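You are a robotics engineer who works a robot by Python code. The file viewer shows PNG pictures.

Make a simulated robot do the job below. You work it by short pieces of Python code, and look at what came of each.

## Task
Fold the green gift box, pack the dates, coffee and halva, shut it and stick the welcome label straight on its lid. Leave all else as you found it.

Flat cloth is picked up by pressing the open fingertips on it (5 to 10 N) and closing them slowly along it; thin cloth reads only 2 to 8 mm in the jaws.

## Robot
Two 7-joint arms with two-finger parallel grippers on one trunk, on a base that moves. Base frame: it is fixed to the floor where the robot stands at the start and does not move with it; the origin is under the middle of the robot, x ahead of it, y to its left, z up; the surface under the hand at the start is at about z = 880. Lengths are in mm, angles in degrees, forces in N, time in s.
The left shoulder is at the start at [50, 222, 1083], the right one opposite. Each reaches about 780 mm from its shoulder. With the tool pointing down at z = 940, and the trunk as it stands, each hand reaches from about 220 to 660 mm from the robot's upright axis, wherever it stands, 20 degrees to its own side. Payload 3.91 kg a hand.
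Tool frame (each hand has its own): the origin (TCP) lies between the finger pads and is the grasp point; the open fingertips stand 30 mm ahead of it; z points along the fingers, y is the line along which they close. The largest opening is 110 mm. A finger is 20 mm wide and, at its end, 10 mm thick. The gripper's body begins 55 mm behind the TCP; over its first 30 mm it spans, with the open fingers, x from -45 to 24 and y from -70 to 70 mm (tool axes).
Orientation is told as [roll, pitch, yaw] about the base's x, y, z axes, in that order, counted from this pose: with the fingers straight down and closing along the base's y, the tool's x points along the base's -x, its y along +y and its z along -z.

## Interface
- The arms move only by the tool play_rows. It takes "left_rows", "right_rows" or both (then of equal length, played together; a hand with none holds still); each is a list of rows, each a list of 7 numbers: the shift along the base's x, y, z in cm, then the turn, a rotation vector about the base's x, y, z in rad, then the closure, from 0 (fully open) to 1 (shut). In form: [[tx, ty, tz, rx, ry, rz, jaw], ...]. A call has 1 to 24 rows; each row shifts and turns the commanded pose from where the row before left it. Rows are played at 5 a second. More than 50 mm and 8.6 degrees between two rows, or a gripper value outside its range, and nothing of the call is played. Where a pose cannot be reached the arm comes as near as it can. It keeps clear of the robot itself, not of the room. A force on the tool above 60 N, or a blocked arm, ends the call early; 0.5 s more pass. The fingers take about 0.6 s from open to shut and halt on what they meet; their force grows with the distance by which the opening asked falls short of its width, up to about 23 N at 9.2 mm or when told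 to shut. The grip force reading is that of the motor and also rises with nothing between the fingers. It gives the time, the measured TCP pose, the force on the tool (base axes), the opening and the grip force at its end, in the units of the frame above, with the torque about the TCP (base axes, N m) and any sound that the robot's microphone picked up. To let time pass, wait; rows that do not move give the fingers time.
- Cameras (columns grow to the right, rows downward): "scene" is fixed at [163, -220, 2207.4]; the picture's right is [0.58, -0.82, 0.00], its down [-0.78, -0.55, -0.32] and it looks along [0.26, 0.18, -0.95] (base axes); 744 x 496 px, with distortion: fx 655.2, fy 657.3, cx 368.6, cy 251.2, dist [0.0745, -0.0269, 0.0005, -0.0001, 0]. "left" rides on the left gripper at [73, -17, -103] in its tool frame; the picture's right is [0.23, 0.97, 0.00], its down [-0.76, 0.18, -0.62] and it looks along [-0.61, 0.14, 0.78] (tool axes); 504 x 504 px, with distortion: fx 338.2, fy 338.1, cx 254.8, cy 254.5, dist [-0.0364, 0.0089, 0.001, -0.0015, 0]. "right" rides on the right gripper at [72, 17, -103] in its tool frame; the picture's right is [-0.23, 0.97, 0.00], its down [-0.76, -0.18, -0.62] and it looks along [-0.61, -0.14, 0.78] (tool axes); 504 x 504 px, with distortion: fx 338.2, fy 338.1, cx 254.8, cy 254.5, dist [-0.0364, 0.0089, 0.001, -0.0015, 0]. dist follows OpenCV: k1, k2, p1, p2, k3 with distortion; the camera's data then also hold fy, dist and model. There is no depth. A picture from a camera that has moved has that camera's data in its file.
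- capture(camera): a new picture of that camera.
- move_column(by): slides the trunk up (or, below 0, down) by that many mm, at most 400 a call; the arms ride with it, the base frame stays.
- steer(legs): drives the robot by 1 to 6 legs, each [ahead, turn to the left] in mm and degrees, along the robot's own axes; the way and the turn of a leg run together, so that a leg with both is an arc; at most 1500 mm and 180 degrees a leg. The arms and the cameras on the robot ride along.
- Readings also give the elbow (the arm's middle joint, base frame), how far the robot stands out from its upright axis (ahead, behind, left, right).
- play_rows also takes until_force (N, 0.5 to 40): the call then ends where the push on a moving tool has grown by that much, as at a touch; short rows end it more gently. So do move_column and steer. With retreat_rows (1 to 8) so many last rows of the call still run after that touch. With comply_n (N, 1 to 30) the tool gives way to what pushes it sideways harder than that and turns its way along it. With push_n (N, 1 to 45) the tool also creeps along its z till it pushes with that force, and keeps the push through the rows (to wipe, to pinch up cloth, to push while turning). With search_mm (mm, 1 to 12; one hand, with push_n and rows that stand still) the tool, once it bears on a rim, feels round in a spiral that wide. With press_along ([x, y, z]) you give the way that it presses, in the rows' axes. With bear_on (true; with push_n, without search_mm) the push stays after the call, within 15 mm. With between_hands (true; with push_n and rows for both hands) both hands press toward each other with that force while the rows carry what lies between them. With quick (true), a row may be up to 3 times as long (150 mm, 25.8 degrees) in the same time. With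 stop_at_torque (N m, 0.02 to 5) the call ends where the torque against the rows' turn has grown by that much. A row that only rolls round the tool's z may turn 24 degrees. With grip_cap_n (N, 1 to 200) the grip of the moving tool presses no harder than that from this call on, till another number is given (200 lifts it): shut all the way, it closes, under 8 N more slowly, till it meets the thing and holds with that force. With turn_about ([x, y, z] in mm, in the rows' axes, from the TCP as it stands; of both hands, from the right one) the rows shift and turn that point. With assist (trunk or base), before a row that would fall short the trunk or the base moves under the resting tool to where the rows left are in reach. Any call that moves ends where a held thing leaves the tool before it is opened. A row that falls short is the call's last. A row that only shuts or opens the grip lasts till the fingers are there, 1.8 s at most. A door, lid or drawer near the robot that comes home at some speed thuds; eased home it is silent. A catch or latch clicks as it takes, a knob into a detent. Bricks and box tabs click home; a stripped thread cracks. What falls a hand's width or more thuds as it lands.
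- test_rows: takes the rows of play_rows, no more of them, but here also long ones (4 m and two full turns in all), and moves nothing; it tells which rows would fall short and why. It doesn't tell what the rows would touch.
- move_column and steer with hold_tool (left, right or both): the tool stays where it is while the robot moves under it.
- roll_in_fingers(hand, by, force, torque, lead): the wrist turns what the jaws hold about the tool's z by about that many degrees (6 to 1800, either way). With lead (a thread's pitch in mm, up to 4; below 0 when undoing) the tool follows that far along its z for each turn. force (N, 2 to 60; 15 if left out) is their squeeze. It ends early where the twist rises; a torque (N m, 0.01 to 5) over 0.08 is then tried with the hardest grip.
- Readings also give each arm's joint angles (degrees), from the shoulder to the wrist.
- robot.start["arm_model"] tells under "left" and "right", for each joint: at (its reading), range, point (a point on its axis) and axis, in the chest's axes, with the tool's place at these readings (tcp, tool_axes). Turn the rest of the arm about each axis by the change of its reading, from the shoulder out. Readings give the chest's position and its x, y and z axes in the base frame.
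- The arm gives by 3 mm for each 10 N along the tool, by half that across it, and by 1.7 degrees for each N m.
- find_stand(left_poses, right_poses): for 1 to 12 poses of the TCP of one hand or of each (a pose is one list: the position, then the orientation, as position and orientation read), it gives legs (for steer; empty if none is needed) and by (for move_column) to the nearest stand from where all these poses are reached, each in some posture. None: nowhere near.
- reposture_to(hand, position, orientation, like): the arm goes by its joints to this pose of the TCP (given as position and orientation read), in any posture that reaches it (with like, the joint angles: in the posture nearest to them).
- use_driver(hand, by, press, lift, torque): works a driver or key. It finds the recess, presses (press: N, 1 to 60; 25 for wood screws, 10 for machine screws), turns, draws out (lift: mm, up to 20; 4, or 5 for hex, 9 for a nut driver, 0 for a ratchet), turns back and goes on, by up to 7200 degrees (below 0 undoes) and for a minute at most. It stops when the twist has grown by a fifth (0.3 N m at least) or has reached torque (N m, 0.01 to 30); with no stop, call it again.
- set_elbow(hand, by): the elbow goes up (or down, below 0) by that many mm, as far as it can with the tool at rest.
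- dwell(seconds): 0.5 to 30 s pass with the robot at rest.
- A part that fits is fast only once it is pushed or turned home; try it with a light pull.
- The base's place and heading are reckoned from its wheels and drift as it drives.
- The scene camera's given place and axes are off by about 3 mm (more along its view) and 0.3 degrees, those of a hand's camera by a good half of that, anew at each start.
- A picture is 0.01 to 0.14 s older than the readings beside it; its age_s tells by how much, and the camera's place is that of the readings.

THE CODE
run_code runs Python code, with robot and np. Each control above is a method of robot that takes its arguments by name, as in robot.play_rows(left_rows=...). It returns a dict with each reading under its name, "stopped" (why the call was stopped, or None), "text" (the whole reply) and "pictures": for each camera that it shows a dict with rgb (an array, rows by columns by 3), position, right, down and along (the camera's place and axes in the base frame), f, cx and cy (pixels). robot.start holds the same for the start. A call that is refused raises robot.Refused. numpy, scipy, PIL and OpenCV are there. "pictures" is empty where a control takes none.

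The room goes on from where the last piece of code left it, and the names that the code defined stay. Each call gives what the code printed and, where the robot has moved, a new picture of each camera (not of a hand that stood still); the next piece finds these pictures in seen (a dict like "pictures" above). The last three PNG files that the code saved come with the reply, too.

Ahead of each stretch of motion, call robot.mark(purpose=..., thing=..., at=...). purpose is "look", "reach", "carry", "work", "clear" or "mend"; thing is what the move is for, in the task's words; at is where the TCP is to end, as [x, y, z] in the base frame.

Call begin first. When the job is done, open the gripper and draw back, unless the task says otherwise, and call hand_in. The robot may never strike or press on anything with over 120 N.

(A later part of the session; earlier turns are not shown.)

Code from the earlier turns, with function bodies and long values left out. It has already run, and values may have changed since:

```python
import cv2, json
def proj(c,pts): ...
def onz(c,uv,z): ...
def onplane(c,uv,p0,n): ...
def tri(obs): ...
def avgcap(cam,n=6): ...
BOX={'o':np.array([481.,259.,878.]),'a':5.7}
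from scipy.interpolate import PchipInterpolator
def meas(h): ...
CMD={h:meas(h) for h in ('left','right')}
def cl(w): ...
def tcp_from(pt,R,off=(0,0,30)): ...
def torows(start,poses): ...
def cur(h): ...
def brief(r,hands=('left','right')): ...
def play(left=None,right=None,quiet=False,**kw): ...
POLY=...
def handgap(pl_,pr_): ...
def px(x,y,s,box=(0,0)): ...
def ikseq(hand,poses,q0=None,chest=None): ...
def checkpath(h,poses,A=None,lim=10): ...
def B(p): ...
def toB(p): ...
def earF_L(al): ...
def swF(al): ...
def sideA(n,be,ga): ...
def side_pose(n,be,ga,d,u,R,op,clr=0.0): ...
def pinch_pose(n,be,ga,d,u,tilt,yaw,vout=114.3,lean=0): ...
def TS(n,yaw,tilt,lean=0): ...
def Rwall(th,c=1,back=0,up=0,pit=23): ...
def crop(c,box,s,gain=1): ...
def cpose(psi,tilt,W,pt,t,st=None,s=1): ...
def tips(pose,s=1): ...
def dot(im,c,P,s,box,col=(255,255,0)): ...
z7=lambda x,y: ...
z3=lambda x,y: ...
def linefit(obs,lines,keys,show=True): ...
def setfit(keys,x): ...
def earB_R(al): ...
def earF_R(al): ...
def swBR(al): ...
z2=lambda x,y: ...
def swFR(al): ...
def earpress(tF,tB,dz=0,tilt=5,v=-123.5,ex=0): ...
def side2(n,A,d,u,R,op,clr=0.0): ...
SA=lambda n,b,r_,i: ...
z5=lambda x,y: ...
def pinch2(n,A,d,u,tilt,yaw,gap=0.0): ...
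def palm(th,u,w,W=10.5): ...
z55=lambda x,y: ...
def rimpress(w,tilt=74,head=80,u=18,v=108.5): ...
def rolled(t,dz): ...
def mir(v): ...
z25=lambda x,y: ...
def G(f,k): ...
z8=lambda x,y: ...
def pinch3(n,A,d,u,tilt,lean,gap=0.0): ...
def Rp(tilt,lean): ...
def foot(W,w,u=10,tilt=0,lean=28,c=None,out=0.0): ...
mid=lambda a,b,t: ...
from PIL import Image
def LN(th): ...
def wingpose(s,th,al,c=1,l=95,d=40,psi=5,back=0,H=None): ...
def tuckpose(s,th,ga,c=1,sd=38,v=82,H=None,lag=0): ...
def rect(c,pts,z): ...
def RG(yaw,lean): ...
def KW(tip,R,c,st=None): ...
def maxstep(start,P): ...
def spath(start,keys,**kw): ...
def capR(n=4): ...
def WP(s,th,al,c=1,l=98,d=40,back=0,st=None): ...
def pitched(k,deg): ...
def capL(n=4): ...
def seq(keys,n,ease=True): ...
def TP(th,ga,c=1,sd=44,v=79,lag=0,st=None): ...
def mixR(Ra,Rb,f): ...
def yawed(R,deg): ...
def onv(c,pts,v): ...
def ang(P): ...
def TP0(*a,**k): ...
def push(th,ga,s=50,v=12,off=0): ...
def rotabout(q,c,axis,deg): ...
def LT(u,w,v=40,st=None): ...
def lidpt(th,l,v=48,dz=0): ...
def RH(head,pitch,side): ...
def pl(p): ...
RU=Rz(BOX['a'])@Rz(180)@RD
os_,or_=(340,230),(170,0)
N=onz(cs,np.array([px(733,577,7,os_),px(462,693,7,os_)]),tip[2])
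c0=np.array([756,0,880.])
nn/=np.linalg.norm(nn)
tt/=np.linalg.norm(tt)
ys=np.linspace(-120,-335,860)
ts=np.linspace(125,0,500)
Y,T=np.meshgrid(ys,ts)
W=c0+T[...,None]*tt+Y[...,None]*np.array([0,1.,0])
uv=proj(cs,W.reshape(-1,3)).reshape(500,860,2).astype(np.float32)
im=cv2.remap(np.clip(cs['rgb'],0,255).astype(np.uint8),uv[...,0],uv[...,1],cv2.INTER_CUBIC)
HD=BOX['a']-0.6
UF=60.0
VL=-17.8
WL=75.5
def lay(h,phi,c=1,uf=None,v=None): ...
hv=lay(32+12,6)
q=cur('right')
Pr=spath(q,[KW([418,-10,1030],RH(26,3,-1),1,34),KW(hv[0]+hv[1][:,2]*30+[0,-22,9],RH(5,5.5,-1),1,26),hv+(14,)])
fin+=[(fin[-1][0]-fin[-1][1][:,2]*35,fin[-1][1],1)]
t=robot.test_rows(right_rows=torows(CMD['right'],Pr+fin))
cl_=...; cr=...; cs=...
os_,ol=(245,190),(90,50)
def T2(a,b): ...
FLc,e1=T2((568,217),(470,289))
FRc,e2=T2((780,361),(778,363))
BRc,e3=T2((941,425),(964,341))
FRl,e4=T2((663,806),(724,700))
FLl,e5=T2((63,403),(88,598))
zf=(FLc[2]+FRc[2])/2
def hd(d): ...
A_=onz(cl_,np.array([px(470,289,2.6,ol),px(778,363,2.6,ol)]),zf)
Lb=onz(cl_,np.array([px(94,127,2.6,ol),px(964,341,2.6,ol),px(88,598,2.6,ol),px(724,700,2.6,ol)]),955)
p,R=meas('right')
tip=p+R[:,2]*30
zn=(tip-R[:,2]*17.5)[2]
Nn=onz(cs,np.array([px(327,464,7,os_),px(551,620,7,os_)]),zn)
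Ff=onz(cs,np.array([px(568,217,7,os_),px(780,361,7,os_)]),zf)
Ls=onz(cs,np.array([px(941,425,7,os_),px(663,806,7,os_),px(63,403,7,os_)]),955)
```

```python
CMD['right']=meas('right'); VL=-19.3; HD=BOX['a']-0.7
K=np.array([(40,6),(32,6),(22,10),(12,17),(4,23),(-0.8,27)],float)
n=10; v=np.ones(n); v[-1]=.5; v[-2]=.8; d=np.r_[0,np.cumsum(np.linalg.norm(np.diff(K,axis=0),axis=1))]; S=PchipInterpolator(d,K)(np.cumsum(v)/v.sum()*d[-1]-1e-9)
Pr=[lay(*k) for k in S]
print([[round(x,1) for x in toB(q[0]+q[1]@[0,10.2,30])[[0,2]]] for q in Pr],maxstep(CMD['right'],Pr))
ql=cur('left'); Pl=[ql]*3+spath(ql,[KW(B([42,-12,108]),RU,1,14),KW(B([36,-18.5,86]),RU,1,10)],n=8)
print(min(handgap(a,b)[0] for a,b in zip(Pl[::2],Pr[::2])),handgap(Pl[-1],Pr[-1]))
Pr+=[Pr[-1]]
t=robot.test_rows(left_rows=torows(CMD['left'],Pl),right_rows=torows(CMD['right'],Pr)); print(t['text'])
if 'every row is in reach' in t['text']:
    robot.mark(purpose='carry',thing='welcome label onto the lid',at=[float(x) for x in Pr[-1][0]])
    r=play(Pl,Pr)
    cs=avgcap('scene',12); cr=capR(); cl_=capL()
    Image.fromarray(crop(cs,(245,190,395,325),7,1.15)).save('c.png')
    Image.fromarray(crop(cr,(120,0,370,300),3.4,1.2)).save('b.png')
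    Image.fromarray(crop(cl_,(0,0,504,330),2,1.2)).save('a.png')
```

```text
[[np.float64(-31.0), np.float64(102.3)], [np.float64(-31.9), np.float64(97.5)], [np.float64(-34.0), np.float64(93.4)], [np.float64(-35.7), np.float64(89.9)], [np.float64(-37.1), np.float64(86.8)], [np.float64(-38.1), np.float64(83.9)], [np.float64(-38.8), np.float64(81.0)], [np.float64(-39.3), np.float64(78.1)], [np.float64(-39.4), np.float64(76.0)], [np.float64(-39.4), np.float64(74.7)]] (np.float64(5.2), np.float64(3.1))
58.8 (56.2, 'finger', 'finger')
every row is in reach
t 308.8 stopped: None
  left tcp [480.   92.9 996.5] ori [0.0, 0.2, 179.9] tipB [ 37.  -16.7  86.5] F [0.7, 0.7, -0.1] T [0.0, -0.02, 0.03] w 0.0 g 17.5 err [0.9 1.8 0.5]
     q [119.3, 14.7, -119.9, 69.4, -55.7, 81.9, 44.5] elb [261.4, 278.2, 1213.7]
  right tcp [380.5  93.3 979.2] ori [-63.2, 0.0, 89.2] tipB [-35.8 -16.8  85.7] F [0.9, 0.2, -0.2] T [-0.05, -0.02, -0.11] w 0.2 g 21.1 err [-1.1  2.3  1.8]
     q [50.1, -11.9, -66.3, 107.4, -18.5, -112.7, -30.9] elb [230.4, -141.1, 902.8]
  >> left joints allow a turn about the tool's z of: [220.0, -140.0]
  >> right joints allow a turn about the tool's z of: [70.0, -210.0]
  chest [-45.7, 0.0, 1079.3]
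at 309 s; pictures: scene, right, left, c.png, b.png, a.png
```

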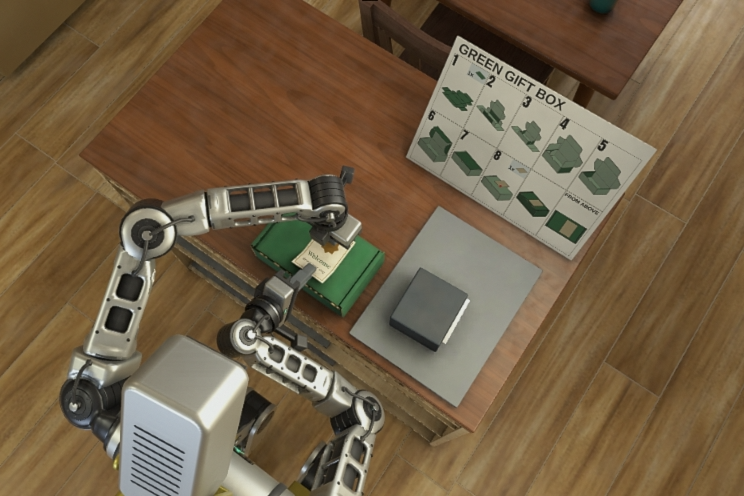

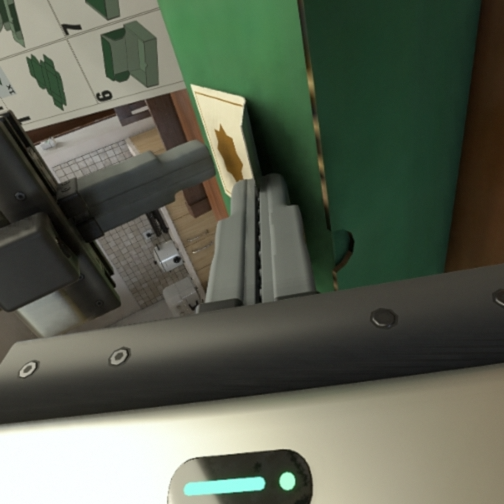

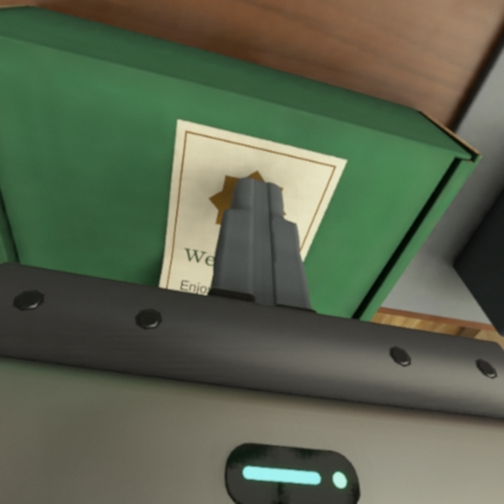

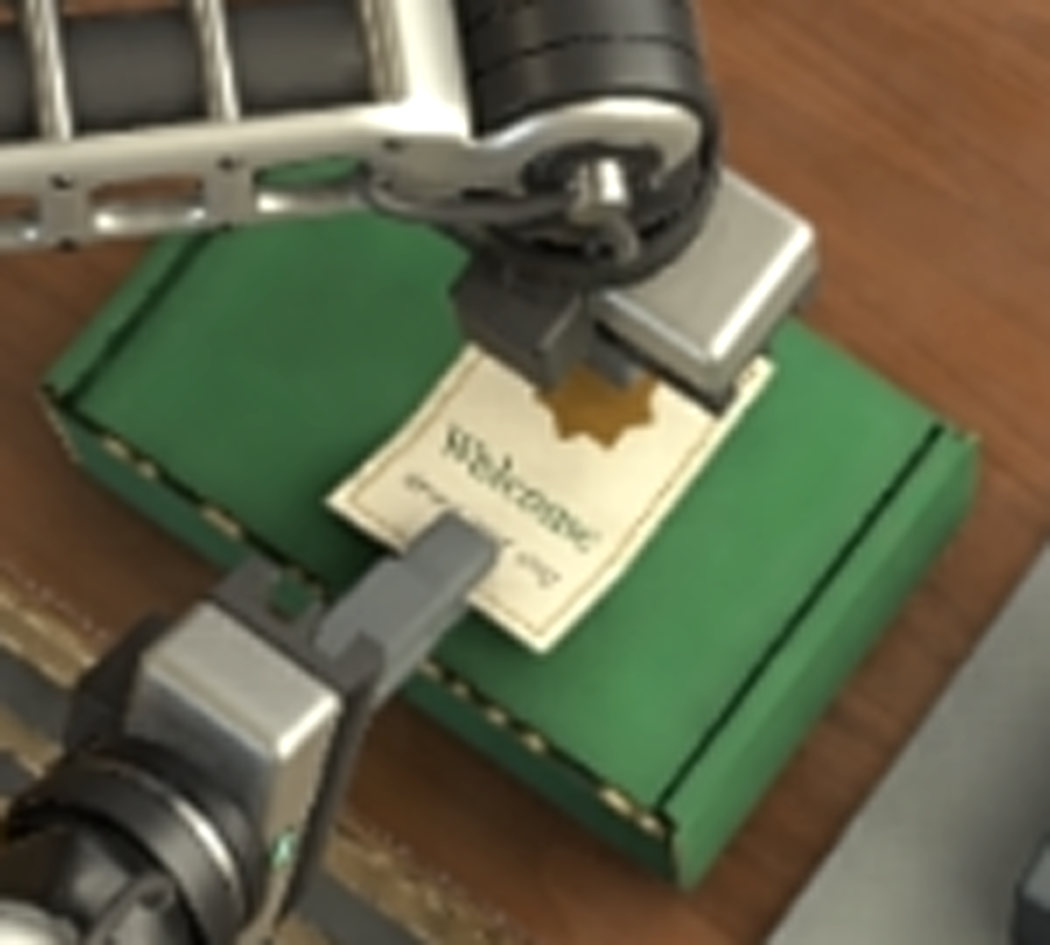

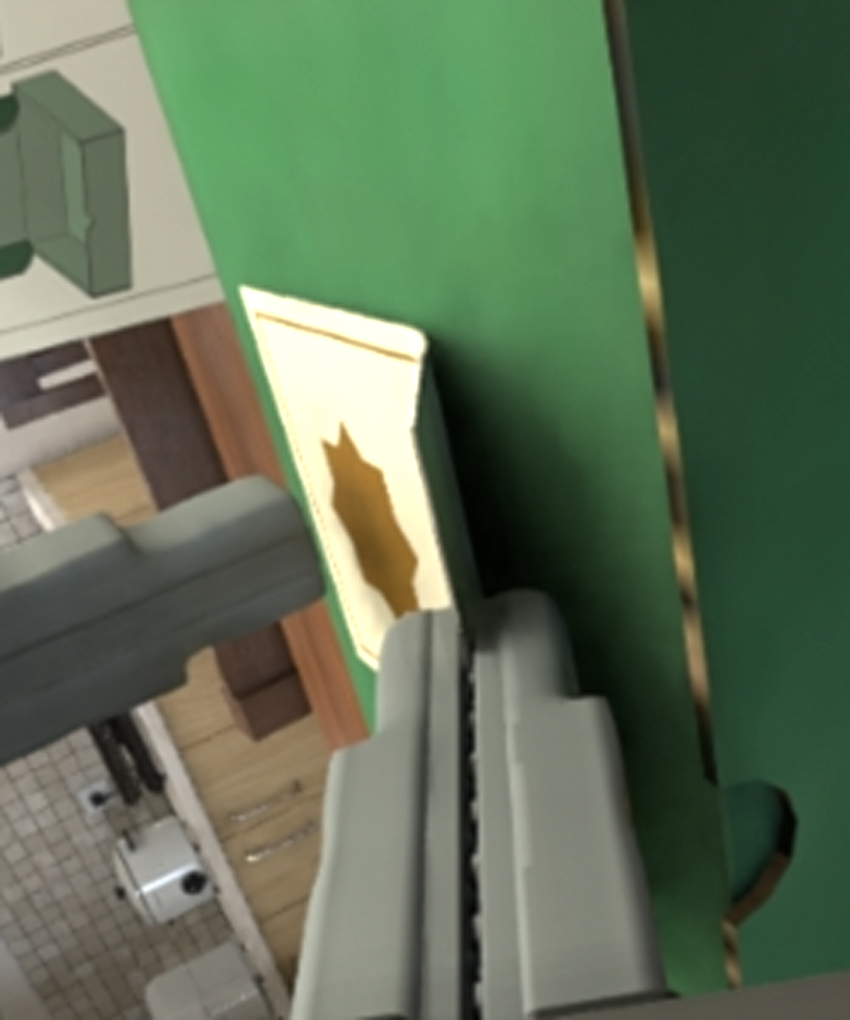

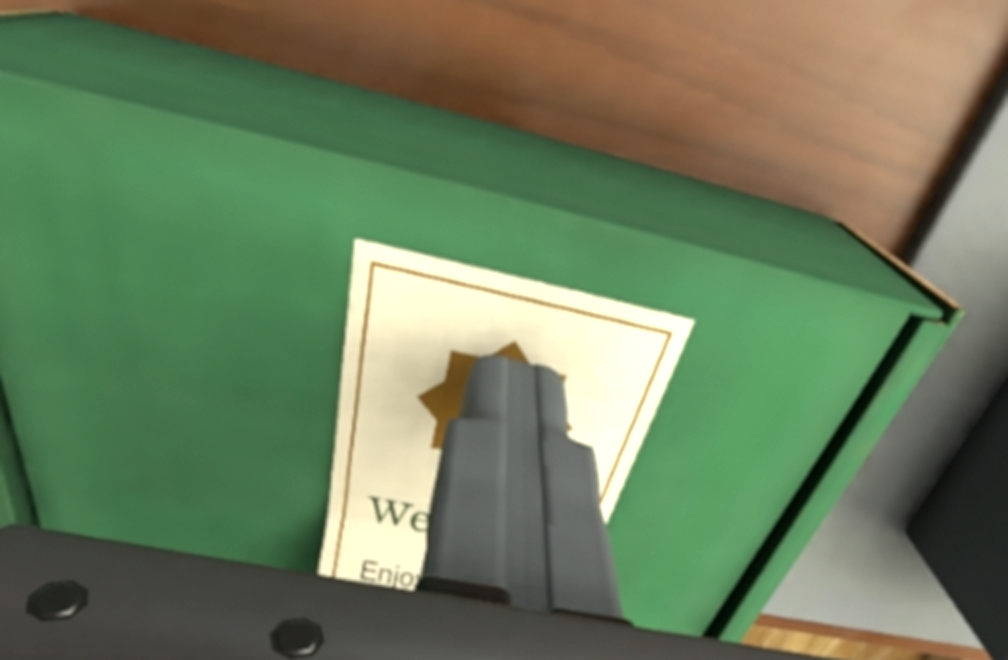

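```python
A_=onz(cl_,np.array([px(355,239,2),px(695,320,2),px(327,500,2),px(608,522,2)]),955.7); Lb=onz(cl_,np.array([px(0,72,2),px(912,316,2),px(706,634,2)]),955.5)
print(toB(A_).round(1).tolist(),'far',hd(A_[0]-A_[1])-90,'sides',hd(A_[0]-A_[2]),hd(A_[1]-A_[3]),'lid',toB(Lb).round(1).tolist(),hd(Lb[0]-Lb[1])-90,hd(Lb[1]-Lb[2]))
or_=(120,0)
Q=toB(onplane(cr,np.array([px(*b,3.4,or_) for b in [(240,286),(330,307),(424,330),(414,428)]]),B([0,-55,0]),[0,1,0])); print(Q.round(1).tolist())
p,R=meas('right'); print(toB(p+R@[38.5,-1.7,30+20.4]).round(1),toB(p+R@[38.5,-1.6,30-15.3]).round(1))
```

```text
[[62.0, 21.7, 75.7], [61.7, -53.3, 75.7], [-8.0, 22.8, 75.7], [1.8, -52.8, 75.7]] far -0.39000000000000057 sides -0.98 -0.64 lid [[77.7, 87.5, 75.5], [74.1, -100.6, 75.5], [-35.4, -98.1, 75.5]] -1.2199999999999989 -1.41
[[66.2, -54.9, 76.1], [19.1, -55.0, 76.0], [-15.5, -55.0, 76.1], [-52.1, -55.1, 94.4]]
[-17.3 -55.5  78. ] [-49.2 -55.1  94. ]
at 309 s; pictures: none, as the robot has not moved
```

```python
ql=cur('left')
Pl=[(ql[0]+np.array([0,-1,-z]),ql[1],1) for z in (4,8,10,10,10,10)]
robot.mark(purpose='work',thing='press the welcome label onto the lid',at=[float(x) for x in Pl[-1][0]])
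r=play(Pl,None,push_n=8,bear_on=True); brief(r,('right',))
cr=capR(); Image.fromarray(crop(cr,(120,0,370,300),3.4,1.2)).save('b.png')
```

```text
t 310.2 stopped: None
  left tcp [480.2  90.4 985.9] ori [0.2, 0.2, -180.0] tipB [ 37.2 -19.3  75.9] F [-3.3, -0.1, 8.0] T [-0.01, 0.01, 0.02] w 0.0 g 17.4 err [0. 0. 0.]
     q [118.4, 14.8, -120.1, 70.2, -56.4, 80.5, 45.1] elb [265.2, 284.0, 1209.6]
  >> left joints allow a turn about the tool's z of: [220.0, -140.0]
  chest [-46.8, 0.2, 1079.9]
t 310.2 stopped: None
  right tcp [380.   93.1 978.3] ori [-63.2, 0.1, 89.2] tipB [-36.3 -17.   84.8] F [2.1, 0.9, -1.4] T [-0.09, 0.05, -0.03] w 0.2 g 22.0 err [-1.6  2.1  0.9]
     q [50.1, -11.8, -66.4, 107.4, -18.5, -112.6, -30.9] elb [230.4, -141.1, 902.8]
  >> left joints allow a turn about the tool's z of: [220.0, -140.0]
  chest [-46.8, 0.2, 1079.9]
at 310 s; pictures: scene, left, b.png
```

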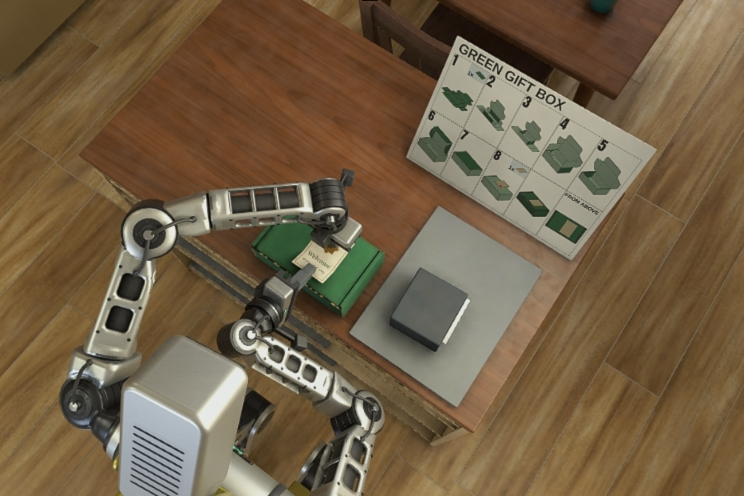

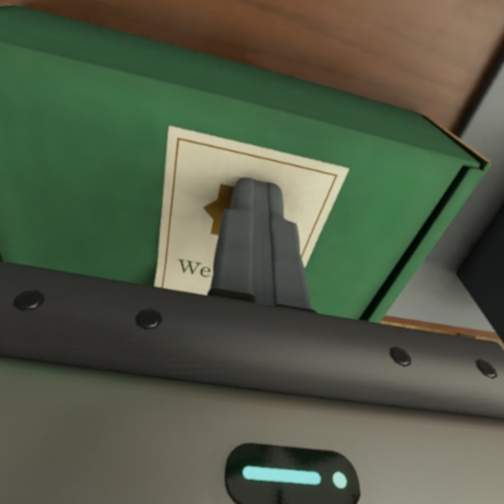

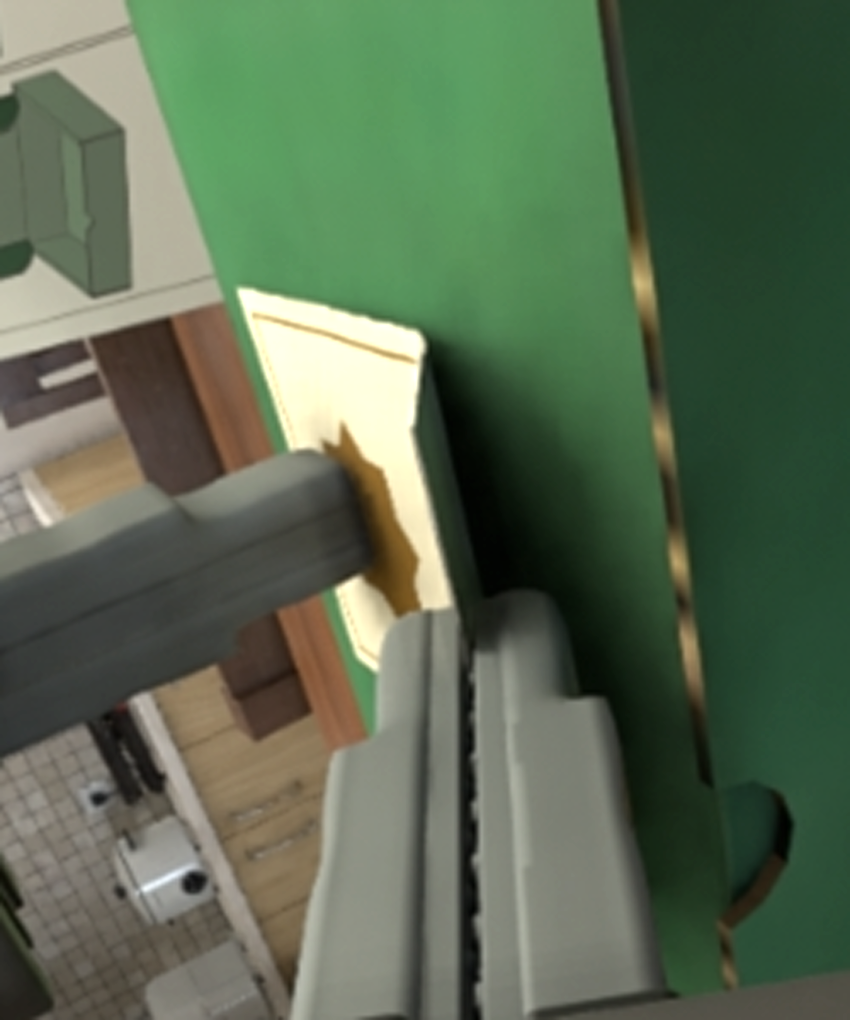

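```python
q=cur('right'); Rq=q[1]; c12=cl(12)
r0=(q[0]-Rq[:,1]*4.5,Rq,c12); t0=r0[0]+Rq[:,2]*30
ks=[KW(t0-Rq[:,2]*28,RH(HD+4,25,-1),c12,12),KW(t0-Rq[:,2]*42+[0,-22,10],RH(16,22,-1),cl(30),24),KW([350,-40,1045],RH(42,18,-1),cl(60),34)]
Pr=[r0,r0]+spath(r0,ks); checkpath('right',Pr[3:],lim=6)
print(min(handgap(cur('left'),b)[0] for b in Pr[::2]))
t=robot.test_rows(right_rows=torows(CMD['right'],Pr)); print(t['text']); ikseq('right',Pr[::3]+[Pr[-1]])
if 'every row is in reach' in t['text']:
    robot.mark(purpose='clear',thing='welcome label',at=[float(x) for x in Pr[-1][0]])
    r=play(None,Pr); brief(r,('left',))
    cs=avgcap('scene',12); cr=capR(); cl_=capL()
    Image.fromarray(crop(cs,(245,190,395,325),7,1.15)).save('c.png')
    Image.fromarray(crop(cl_,(0,0,504,330),2,1.2)).save('a.png')
```

```text
right 9 {'stand': 87, 'table': 81, 'tray': 96, 'card': 373}
52.5
right hand would fall short: row 10, 11, 12 (row 10: joint 4 at its end (1 is at the shoulder); short by 18.0 mm and 3.0 degrees; the last pose is in reach with the trunk moved by -100.0 mm; with assist the robot looks for a place from which the rows are in reach)
[  51.  -12.  -66.  107.  -18. -112.  -31.] err 0.0 elb [ 231. -144.  903.] wr [ 214.   93. 1068.]
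[  50.  -11.  -67.  112.  -18. -114.  -32.] err 0.0 elb [ 230. -146.  902.] wr [ 194.   85. 1071.]
[  49.   -1.  -64.  129.  -10. -107.  -39.] err 0.0 elb [ 234. -201.  892.] wr [ 177.   11. 1080.]
[ 43.  17. -40. 144.  21. -93. -56.] err 9.0 elb [ 210. -295.  878.] wr [ 194. -118. 1106.]
[ 39.  24. -23. 144.  44. -86. -67.] err 17.3 elb [ 192. -338.  880.] wr [ 214. -181. 1121.]
at 310 s; pictures: scene
```

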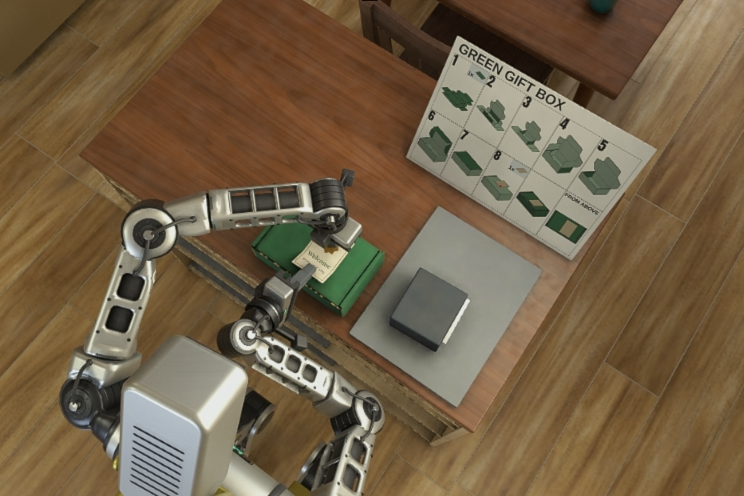

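```python
ks=[KW(t0-Rq[:,2]*28,RH(HD+4,25,-1),c12,12),KW(t0-Rq[:,2]*38+[0,-24,14],RH(14,22,-1),cl(30),24),KW([395,-10,1035],RH(32,18,-1),cl(60),34),KW([415,-70,1060],RH(50,16,-1),0,34)]
Pr=[r0,r0]+spath(r0,ks); checkpath('right',Pr[3:],lim=6)
print(min(handgap(cur('left'),b)[0] for b in Pr[::2]))
t=robot.test_rows(right_rows=torows(CMD['right'],Pr)); print(t['text']); ikseq('right',Pr[::3]+[Pr[-1]])
if 'every row is in reach' in t['text']:
    robot.mark(purpose='clear',thing='welcome label',at=[float(x) for x in Pr[-1][0]])
    r=play(None,Pr); brief(r,('left',))
    cs=avgcap('scene',12); cr=capR(); cl_=capL()
    Image.fromarray(crop(cs,(245,190,395,325),7,1.15)).save('c.png')
    Image.fromarray(crop(cl_,(0,0,504,330),2,1.2)).save('a.png')
```

```text
right 11 {'stand': 38, 'table': 80, 'tray': 95, 'card': 364}
36.0
every row is in reach
[  51.  -12.  -66.  107.  -18. -112.  -31.] err 0.0 elb [ 231. -144.  903.] wr [ 214.   93. 1068.]
[  50.  -11.  -67.  111.  -18. -114.  -32.] err 0.0 elb [ 230. -146.  901.] wr [ 195.   86. 1070.]
[  50.   -1.  -64.  128.  -11. -108.  -39.] err 0.0 elb [ 235. -197.  894.] wr [ 179.   15. 1082.]
[ 45.  21. -41. 140.  20. -87. -54.] err 0.0 elb [ 214. -315.  890.] wr [ 217. -119. 1103.]
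[ 39.  32. -18. 133.  57. -71. -79.] err 0.0 elb [ 179. -374.  892.] wr [ 271. -221. 1119.]
[ 39.  33. -16. 131.  62. -70. -83.] err 0.0 elb [ 176. -379.  894.] wr [ 279. -232. 1121.]
t 313.7 stopped: None
  right tcp [ 395.1  -90.9 1070. ] ori [-74.2, 0.2, 139.8] tipB [ -29.  -178.6  181.8] F [-0.4, -0.7, -0.1] T [-0.01, -0.01, -0.01] w 110.1 g 0.2 err [-1.4  1.2  1.7]
     q [42.4, 41.3, -22.5, 131.5, 63.0, -61.5, -77.6] elb [173.9, -410.9, 923.4]
  >> right joints allow a turn about the tool's z of: [260.0, -110.0]
  chest [-46.7, -0.4, 1080.9]
t 313.7 stopped: None
  left tcp [480.6  90.5 985.9] ori [0.2, 0.3, -180.0] tipB [ 37.7 -19.2  75.9] F [-1.0, 0.1, 8.1] T [0.04, -0.04, 0.02] w 0.0 g 18.3 err [0.4 0.1 0. ]
     q [118.3, 14.8, -120.1, 70.2, -56.5, 80.3, 45.1] elb [266.5, 279.8, 1211.3]
  >> right joints allow a turn about the tool's z of: [260.0, -110.0]
  chest [-46.7, -0.4, 1080.9]
at 314 s; pictures: scene, right, c.png, a.png
```

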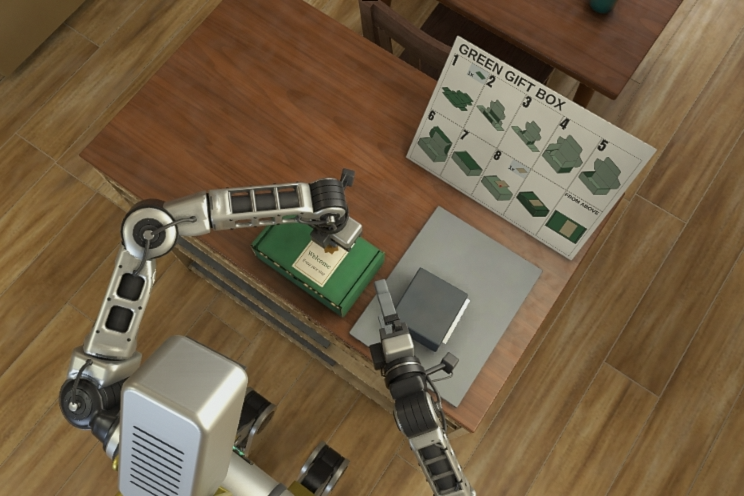

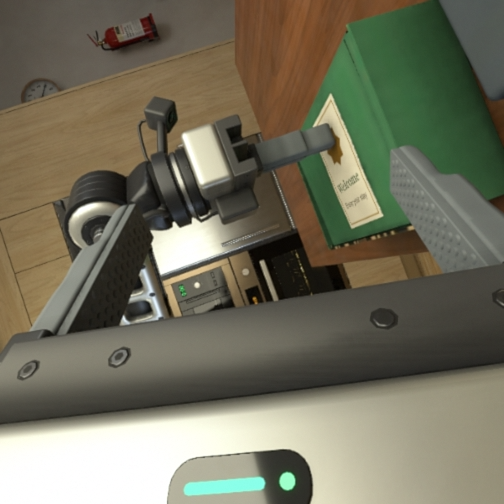

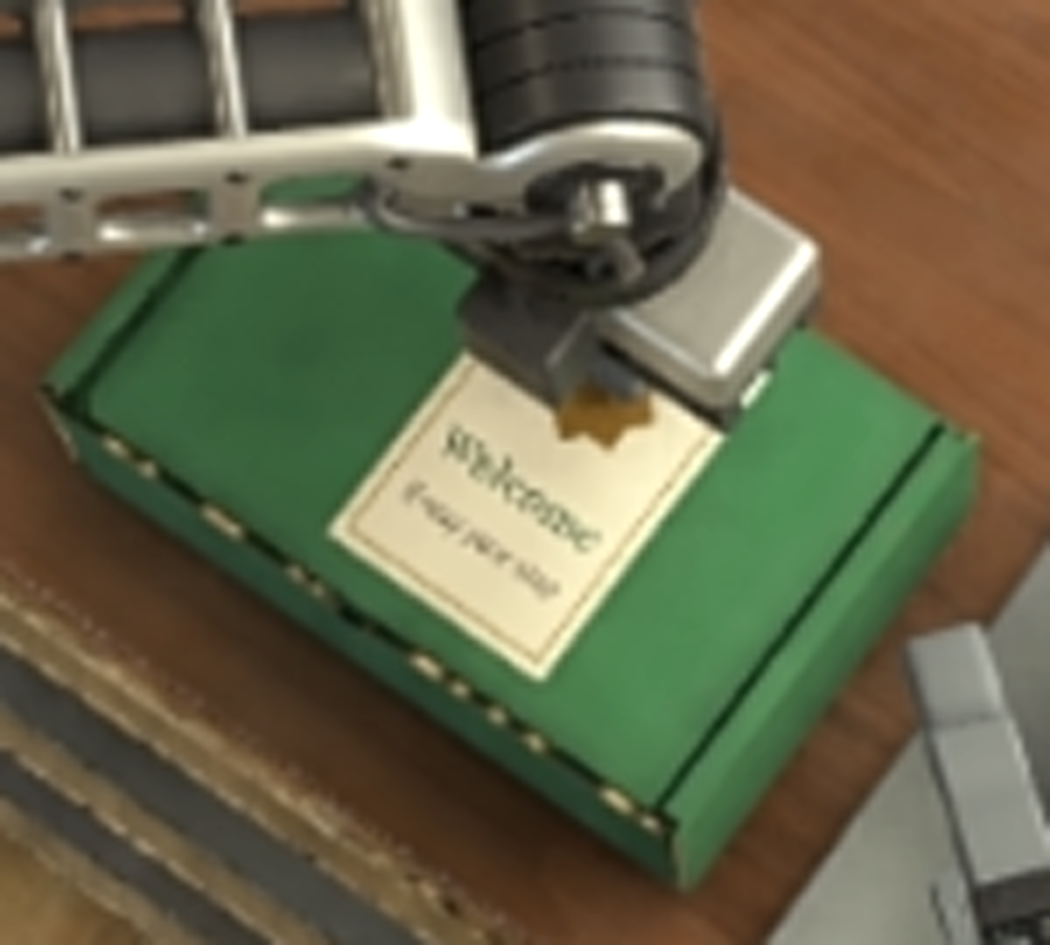

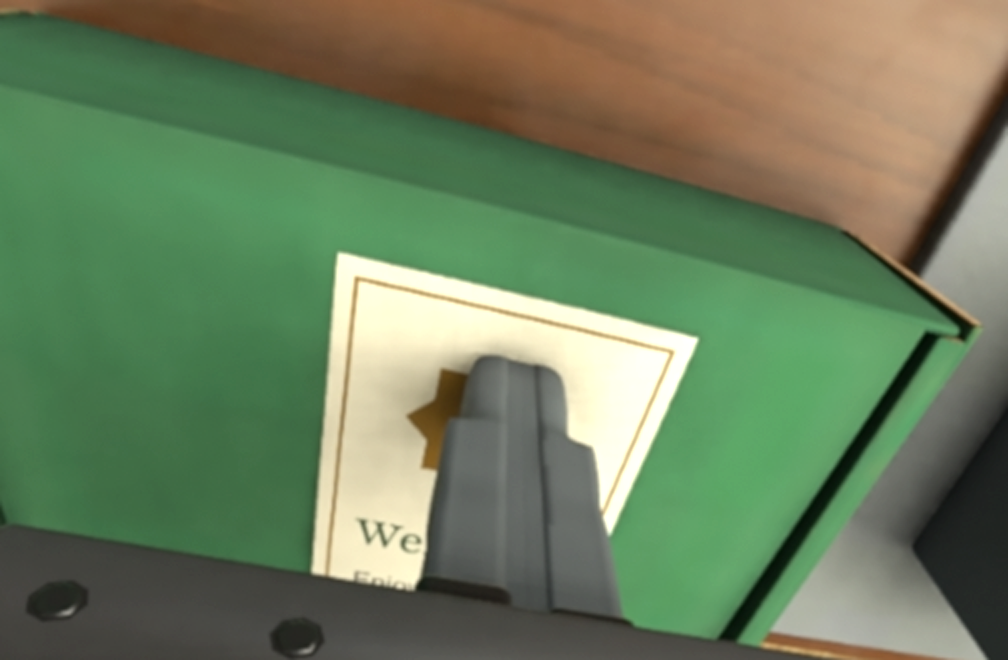

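```python
CMD['left']=meas('left'); ql=cur('left')
Pl=[(ql[0]+np.array([-x,0,0]),ql[1],1) for x in (3,7.5,12)]
robot.mark(purpose='work',thing='smooth the welcome label down',at=[float(x) for x in ql[0]+[-78,0,-2]])
c_before=cs
r=play(Pl,None,push_n=7,bear_on=True)
cs=avgcap('scene',8); cl_=capL()
A_=onz(cl_,np.array([[0,0]]),955)
Image.fromarray(crop(cs,(245,190,395,325),7,1.15)).save('c.png')
Image.fromarray(crop(cl_,(0,0,504,330),2,1.2)).save('a.png')
```

```text
t 314.7 stopped: None
  left tcp [468.5  91.4 984.6] ori [0.3, 0.7, -180.0] tipB [ 25.8 -18.3  74.6] F [2.8, -0.2, 6.0] T [0.0, -0.16, -0.03] w 0.0 g 17.2 err [0. 0. 0.]
     q [119.6, 16.4, -120.2, 74.7, -57.0, 79.0, 47.5] elb [260.8, 291.8, 1216.6]
  >> left joints allow a turn about the tool's z of: [220.0, -140.0]
  chest [-46.2, -0.4, 1080.8]
at 315 s; pictures: scene, left, c.png, a.png
```

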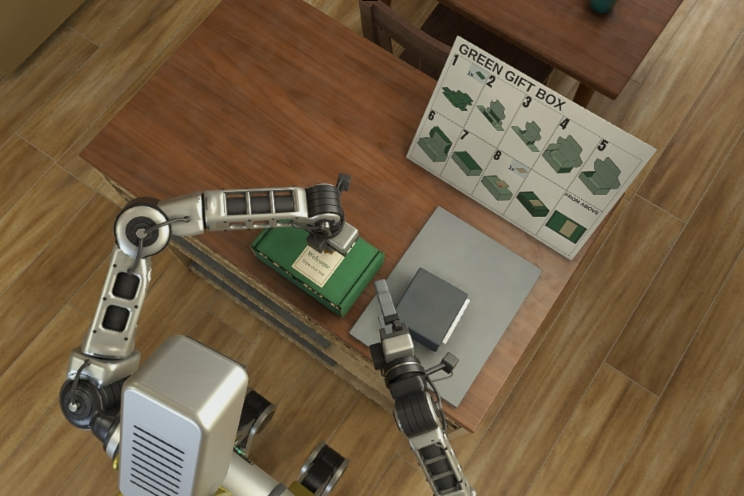

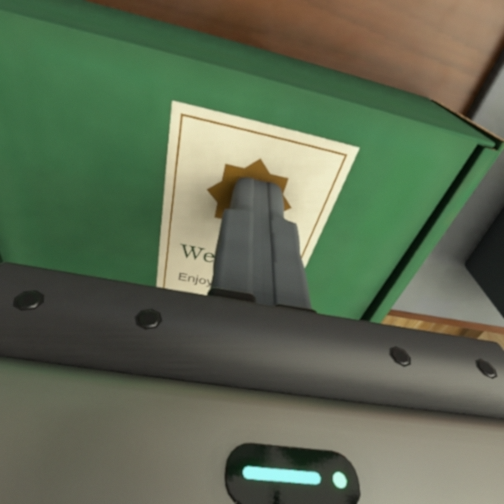

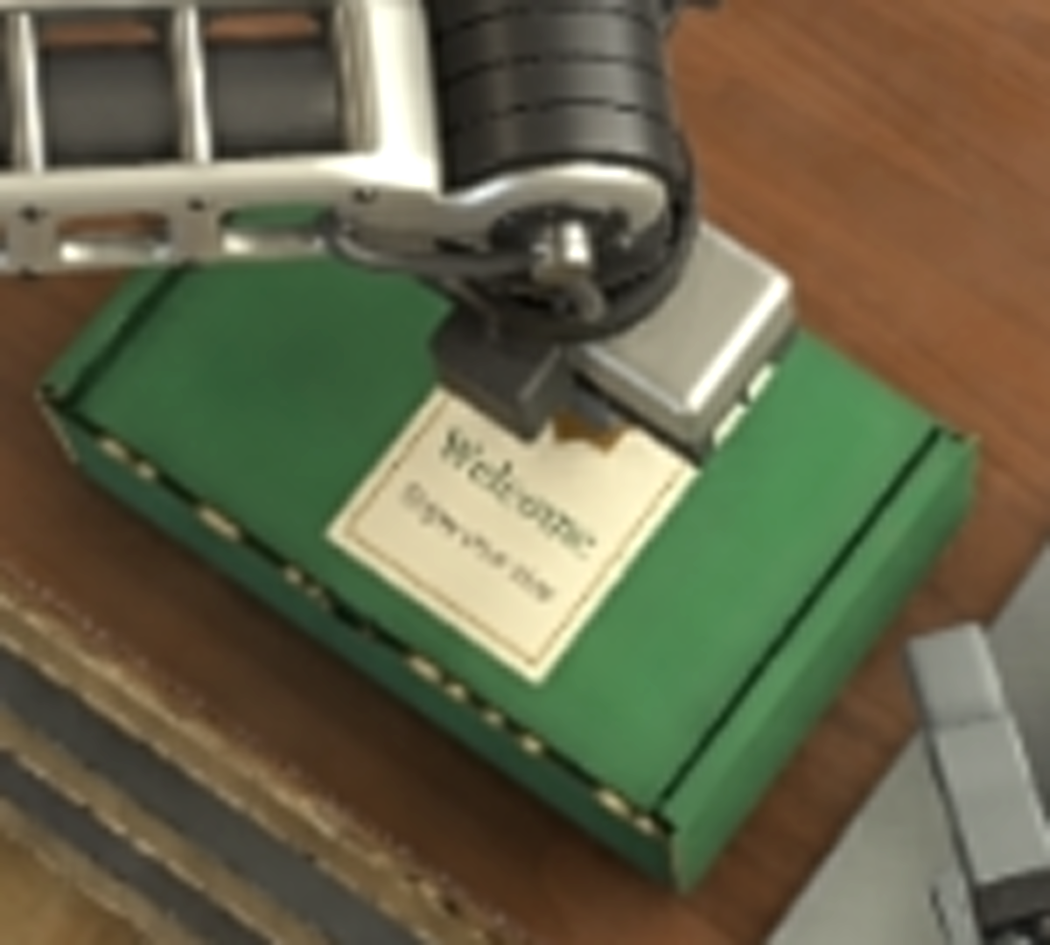

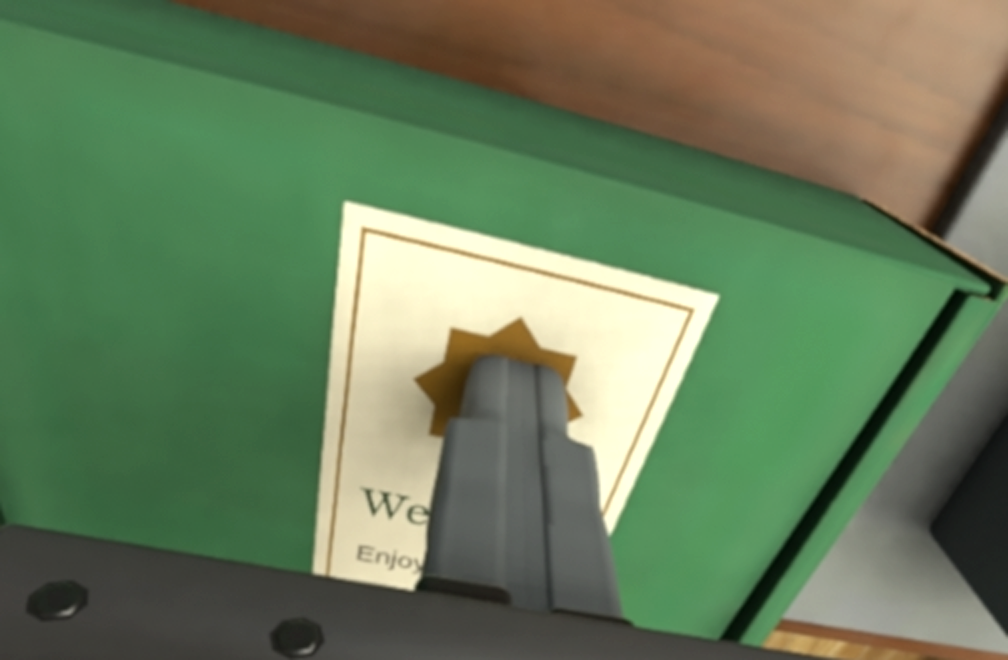

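```python
CMD['left']=meas('left'); ql=cur('left')
Pl=[(ql[0]+np.array([-x,0,-0.02*x]),ql[1],1) for x in (6,16,27,38,49,59,66,66,66)]
r=play(Pl,None,push_n=7)
cs=avgcap('scene',8); cl_=capL()
Image.fromarray(crop(cs,(245,190,395,325),7,1.15)).save('c.png')
```

```text
t 316.7 stopped: None
  left tcp [402.8  90.5 985.7] ori [0.2, 0.6, -180.0] tipB [-40.  -19.3  75.7] F [3.1, 0.4, 7.0] T [0.0, -0.14, 0.02] w 0.0 g 17.1 err [0. 0. 0.]
     q [125.5, 22.7, -119.9, 94.1, -58.0, 75.1, 58.4] elb [237.6, 324.9, 1236.4]
  >> left joints allow a turn about the tool's z of: [240.0, -130.0]
  chest [-46.2, -0.4, 1080.9]
at 317 s; pictures: scene, left, c.png
```

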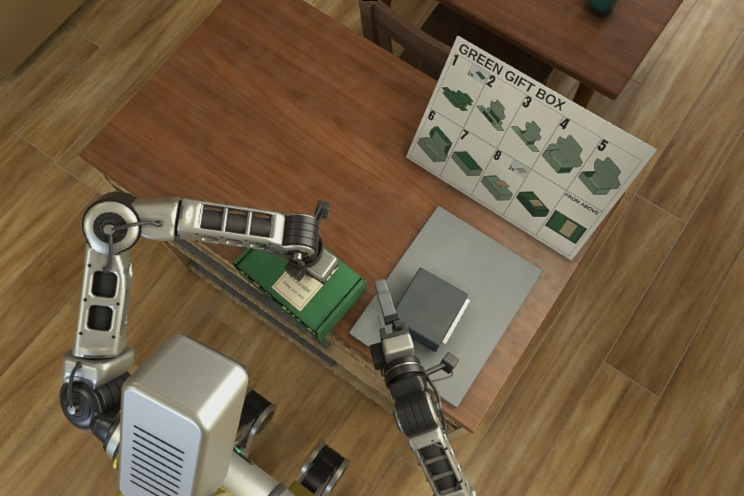

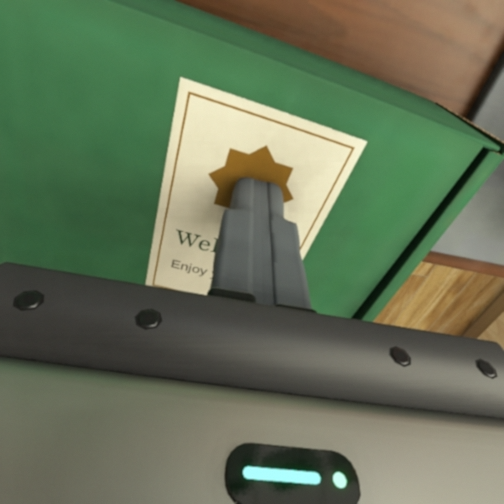

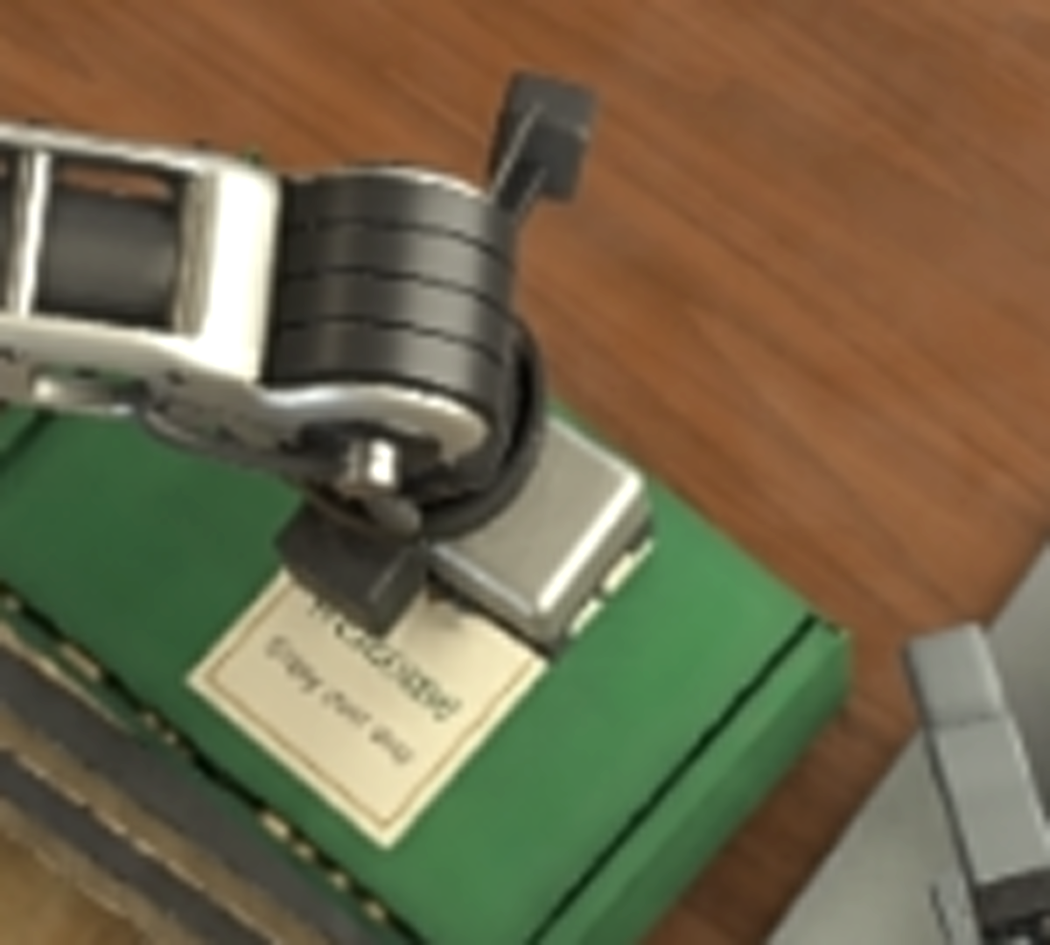

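```python
CMD['left']=meas('left'); ql=cur('left')
Pl=[(ql[0]+np.array([x,0,0]),ql[1],1) for x in (0,5,14,25,36,47,57,64,67)]
robot.mark(purpose='mend',thing='gift box: back from the table edge',at=[float(x) for x in Pl[-1][0]])
r=play(Pl,None,push_n=11)
cs=avgcap('scene',10); cl_=capL()
Image.fromarray(crop(cs,(245,190,395,325),7,1.15)).save('c.png')
Image.fromarray(crop(cl_,(0,0,504,330),2,1.2)).save('a.png')
```

```text
t 318.9 stopped: None
  left tcp [465.3  89.7 984.6] ori [0.2, 0.0, 179.9] tipB [ 22.2 -20.   74.6] F [-4.3, 0.0, 9.7] T [0.01, 0.07, 0.02] w 0.0 g 16.9 err [0. 0. 0.]
     q [118.8, 16.6, -119.0, 74.6, -57.6, 80.1, 47.7] elb [263.9, 291.4, 1216.2]
  >> left joints allow a turn about the tool's z of: [220.0, -140.0]
  chest [-47.1, -0.4, 1080.9]
at 319 s; pictures: scene, left, c.png, a.png
```

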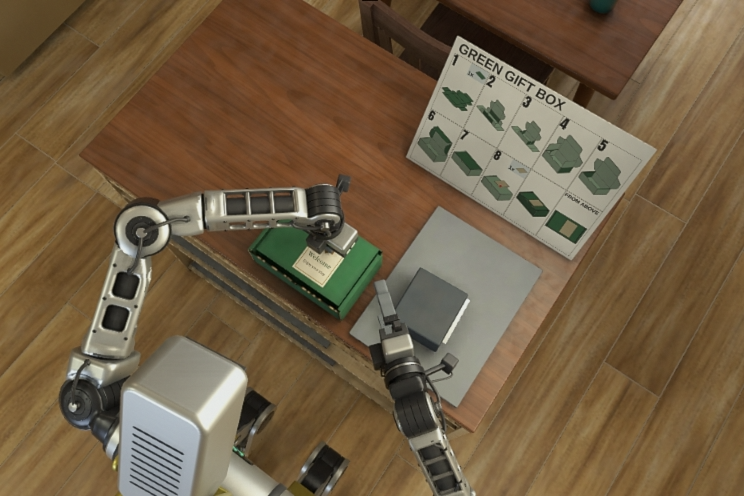

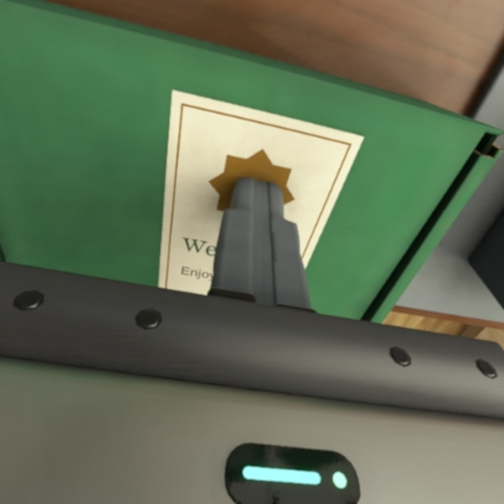

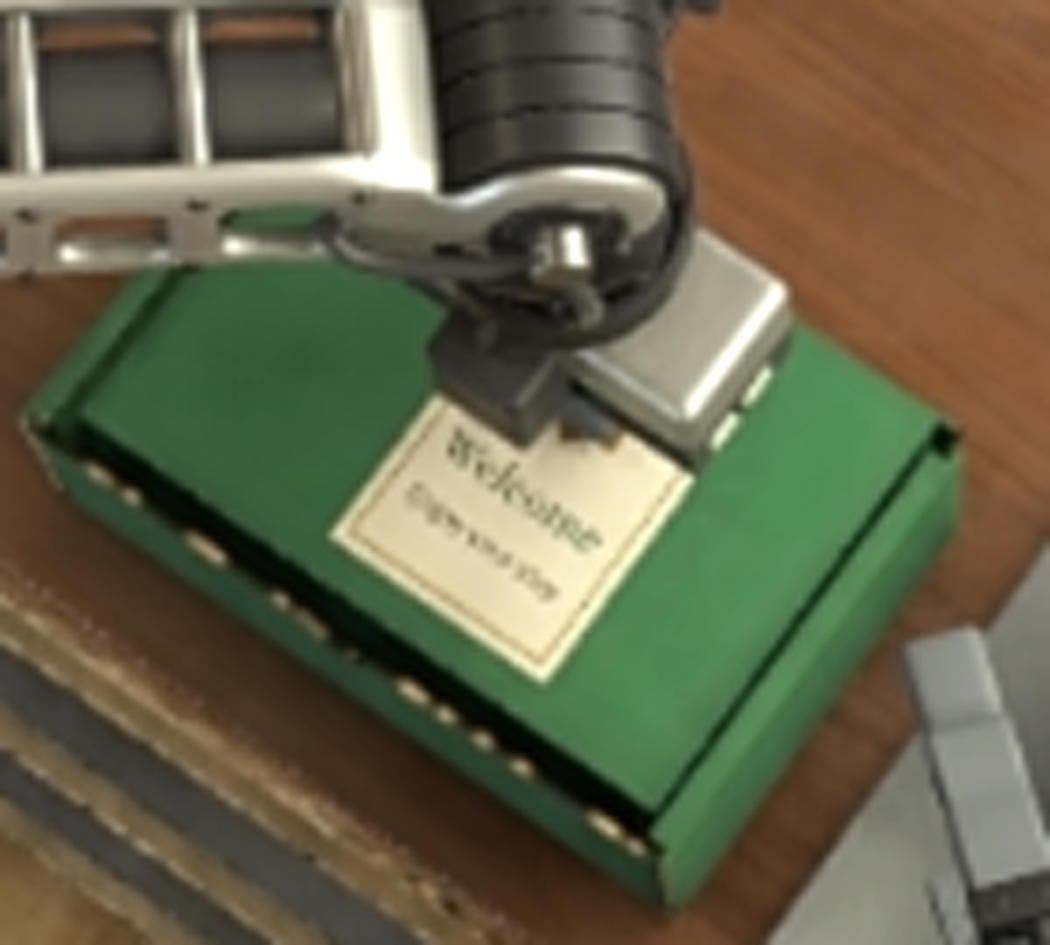

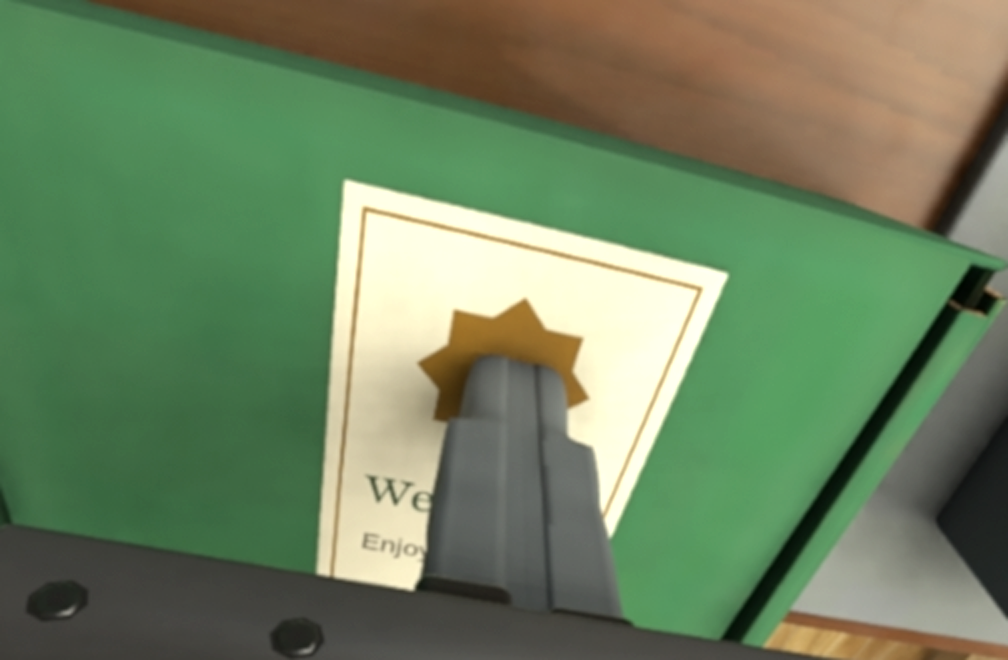

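```python
print(POLY['eBR'],POLY['eFR'],POLY['iR'])
cr=capR()
Image.fromarray(crop(cr,(270,0,450,270),3.8,1.4)).save('b.png')
Image.fromarray(crop(cl_,(420,90,504,200),9,1.6)).save('a.png')
os_=(245,190)
P=onz(cs,np.array([px(*p,7,os_) for p in [(938,418),(655,812),(655,848),(952,455),(32,420),(72,408)]]),954); print(toB(P).round(1).tolist())
P=onz(cs,np.array([px(*p,7,os_) for p in [(675,912),(960,518)]]),880); print('base right',P.round(1).tolist(),hd(P[1]-P[0]))
P=onz(c_before,np.array([px(*p,7,os_) for p in [(687,890),(976,497)]]),880); print('before',P.round(1).tolist(),hd(P[1]-P[0]))
```

```text
[(74.5, -110.5), (74.5, -173), (79, -177), (126, -177), (139, -153), (142, -110.5)] [(-74.5, -110.5), (-74.5, -173), (-79, -177), (-126, -177), (-139, -153), (-142, -110.5)] [(-68.5, -192.5), (-65.5, -263), (-48, -263), (-48, -266.5), (-27, -266.5), (-27, -263), (27, -263), (27, -266.5), (48, -266.5), (48, -263), (65.5, -263), (68.5, -192.5)]
[[77.1, -102.8, 74.0], [-63.8, -104.7, 74.0], [-72.1, -110.7, 74.0], [70.2, -112.5, 74.0], [-73.9, 109.6, 74.0], [-64.4, 102.5, 74.0]]
base right [[370.9, -4.1, 880.0], [518.8, -3.7, 880.0]] 0.17
before [[378.3, -3.1, 880.0], [527.0, -3.8, 880.0]] -0.27
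at 319 s; pictures: b.png, a.png
```

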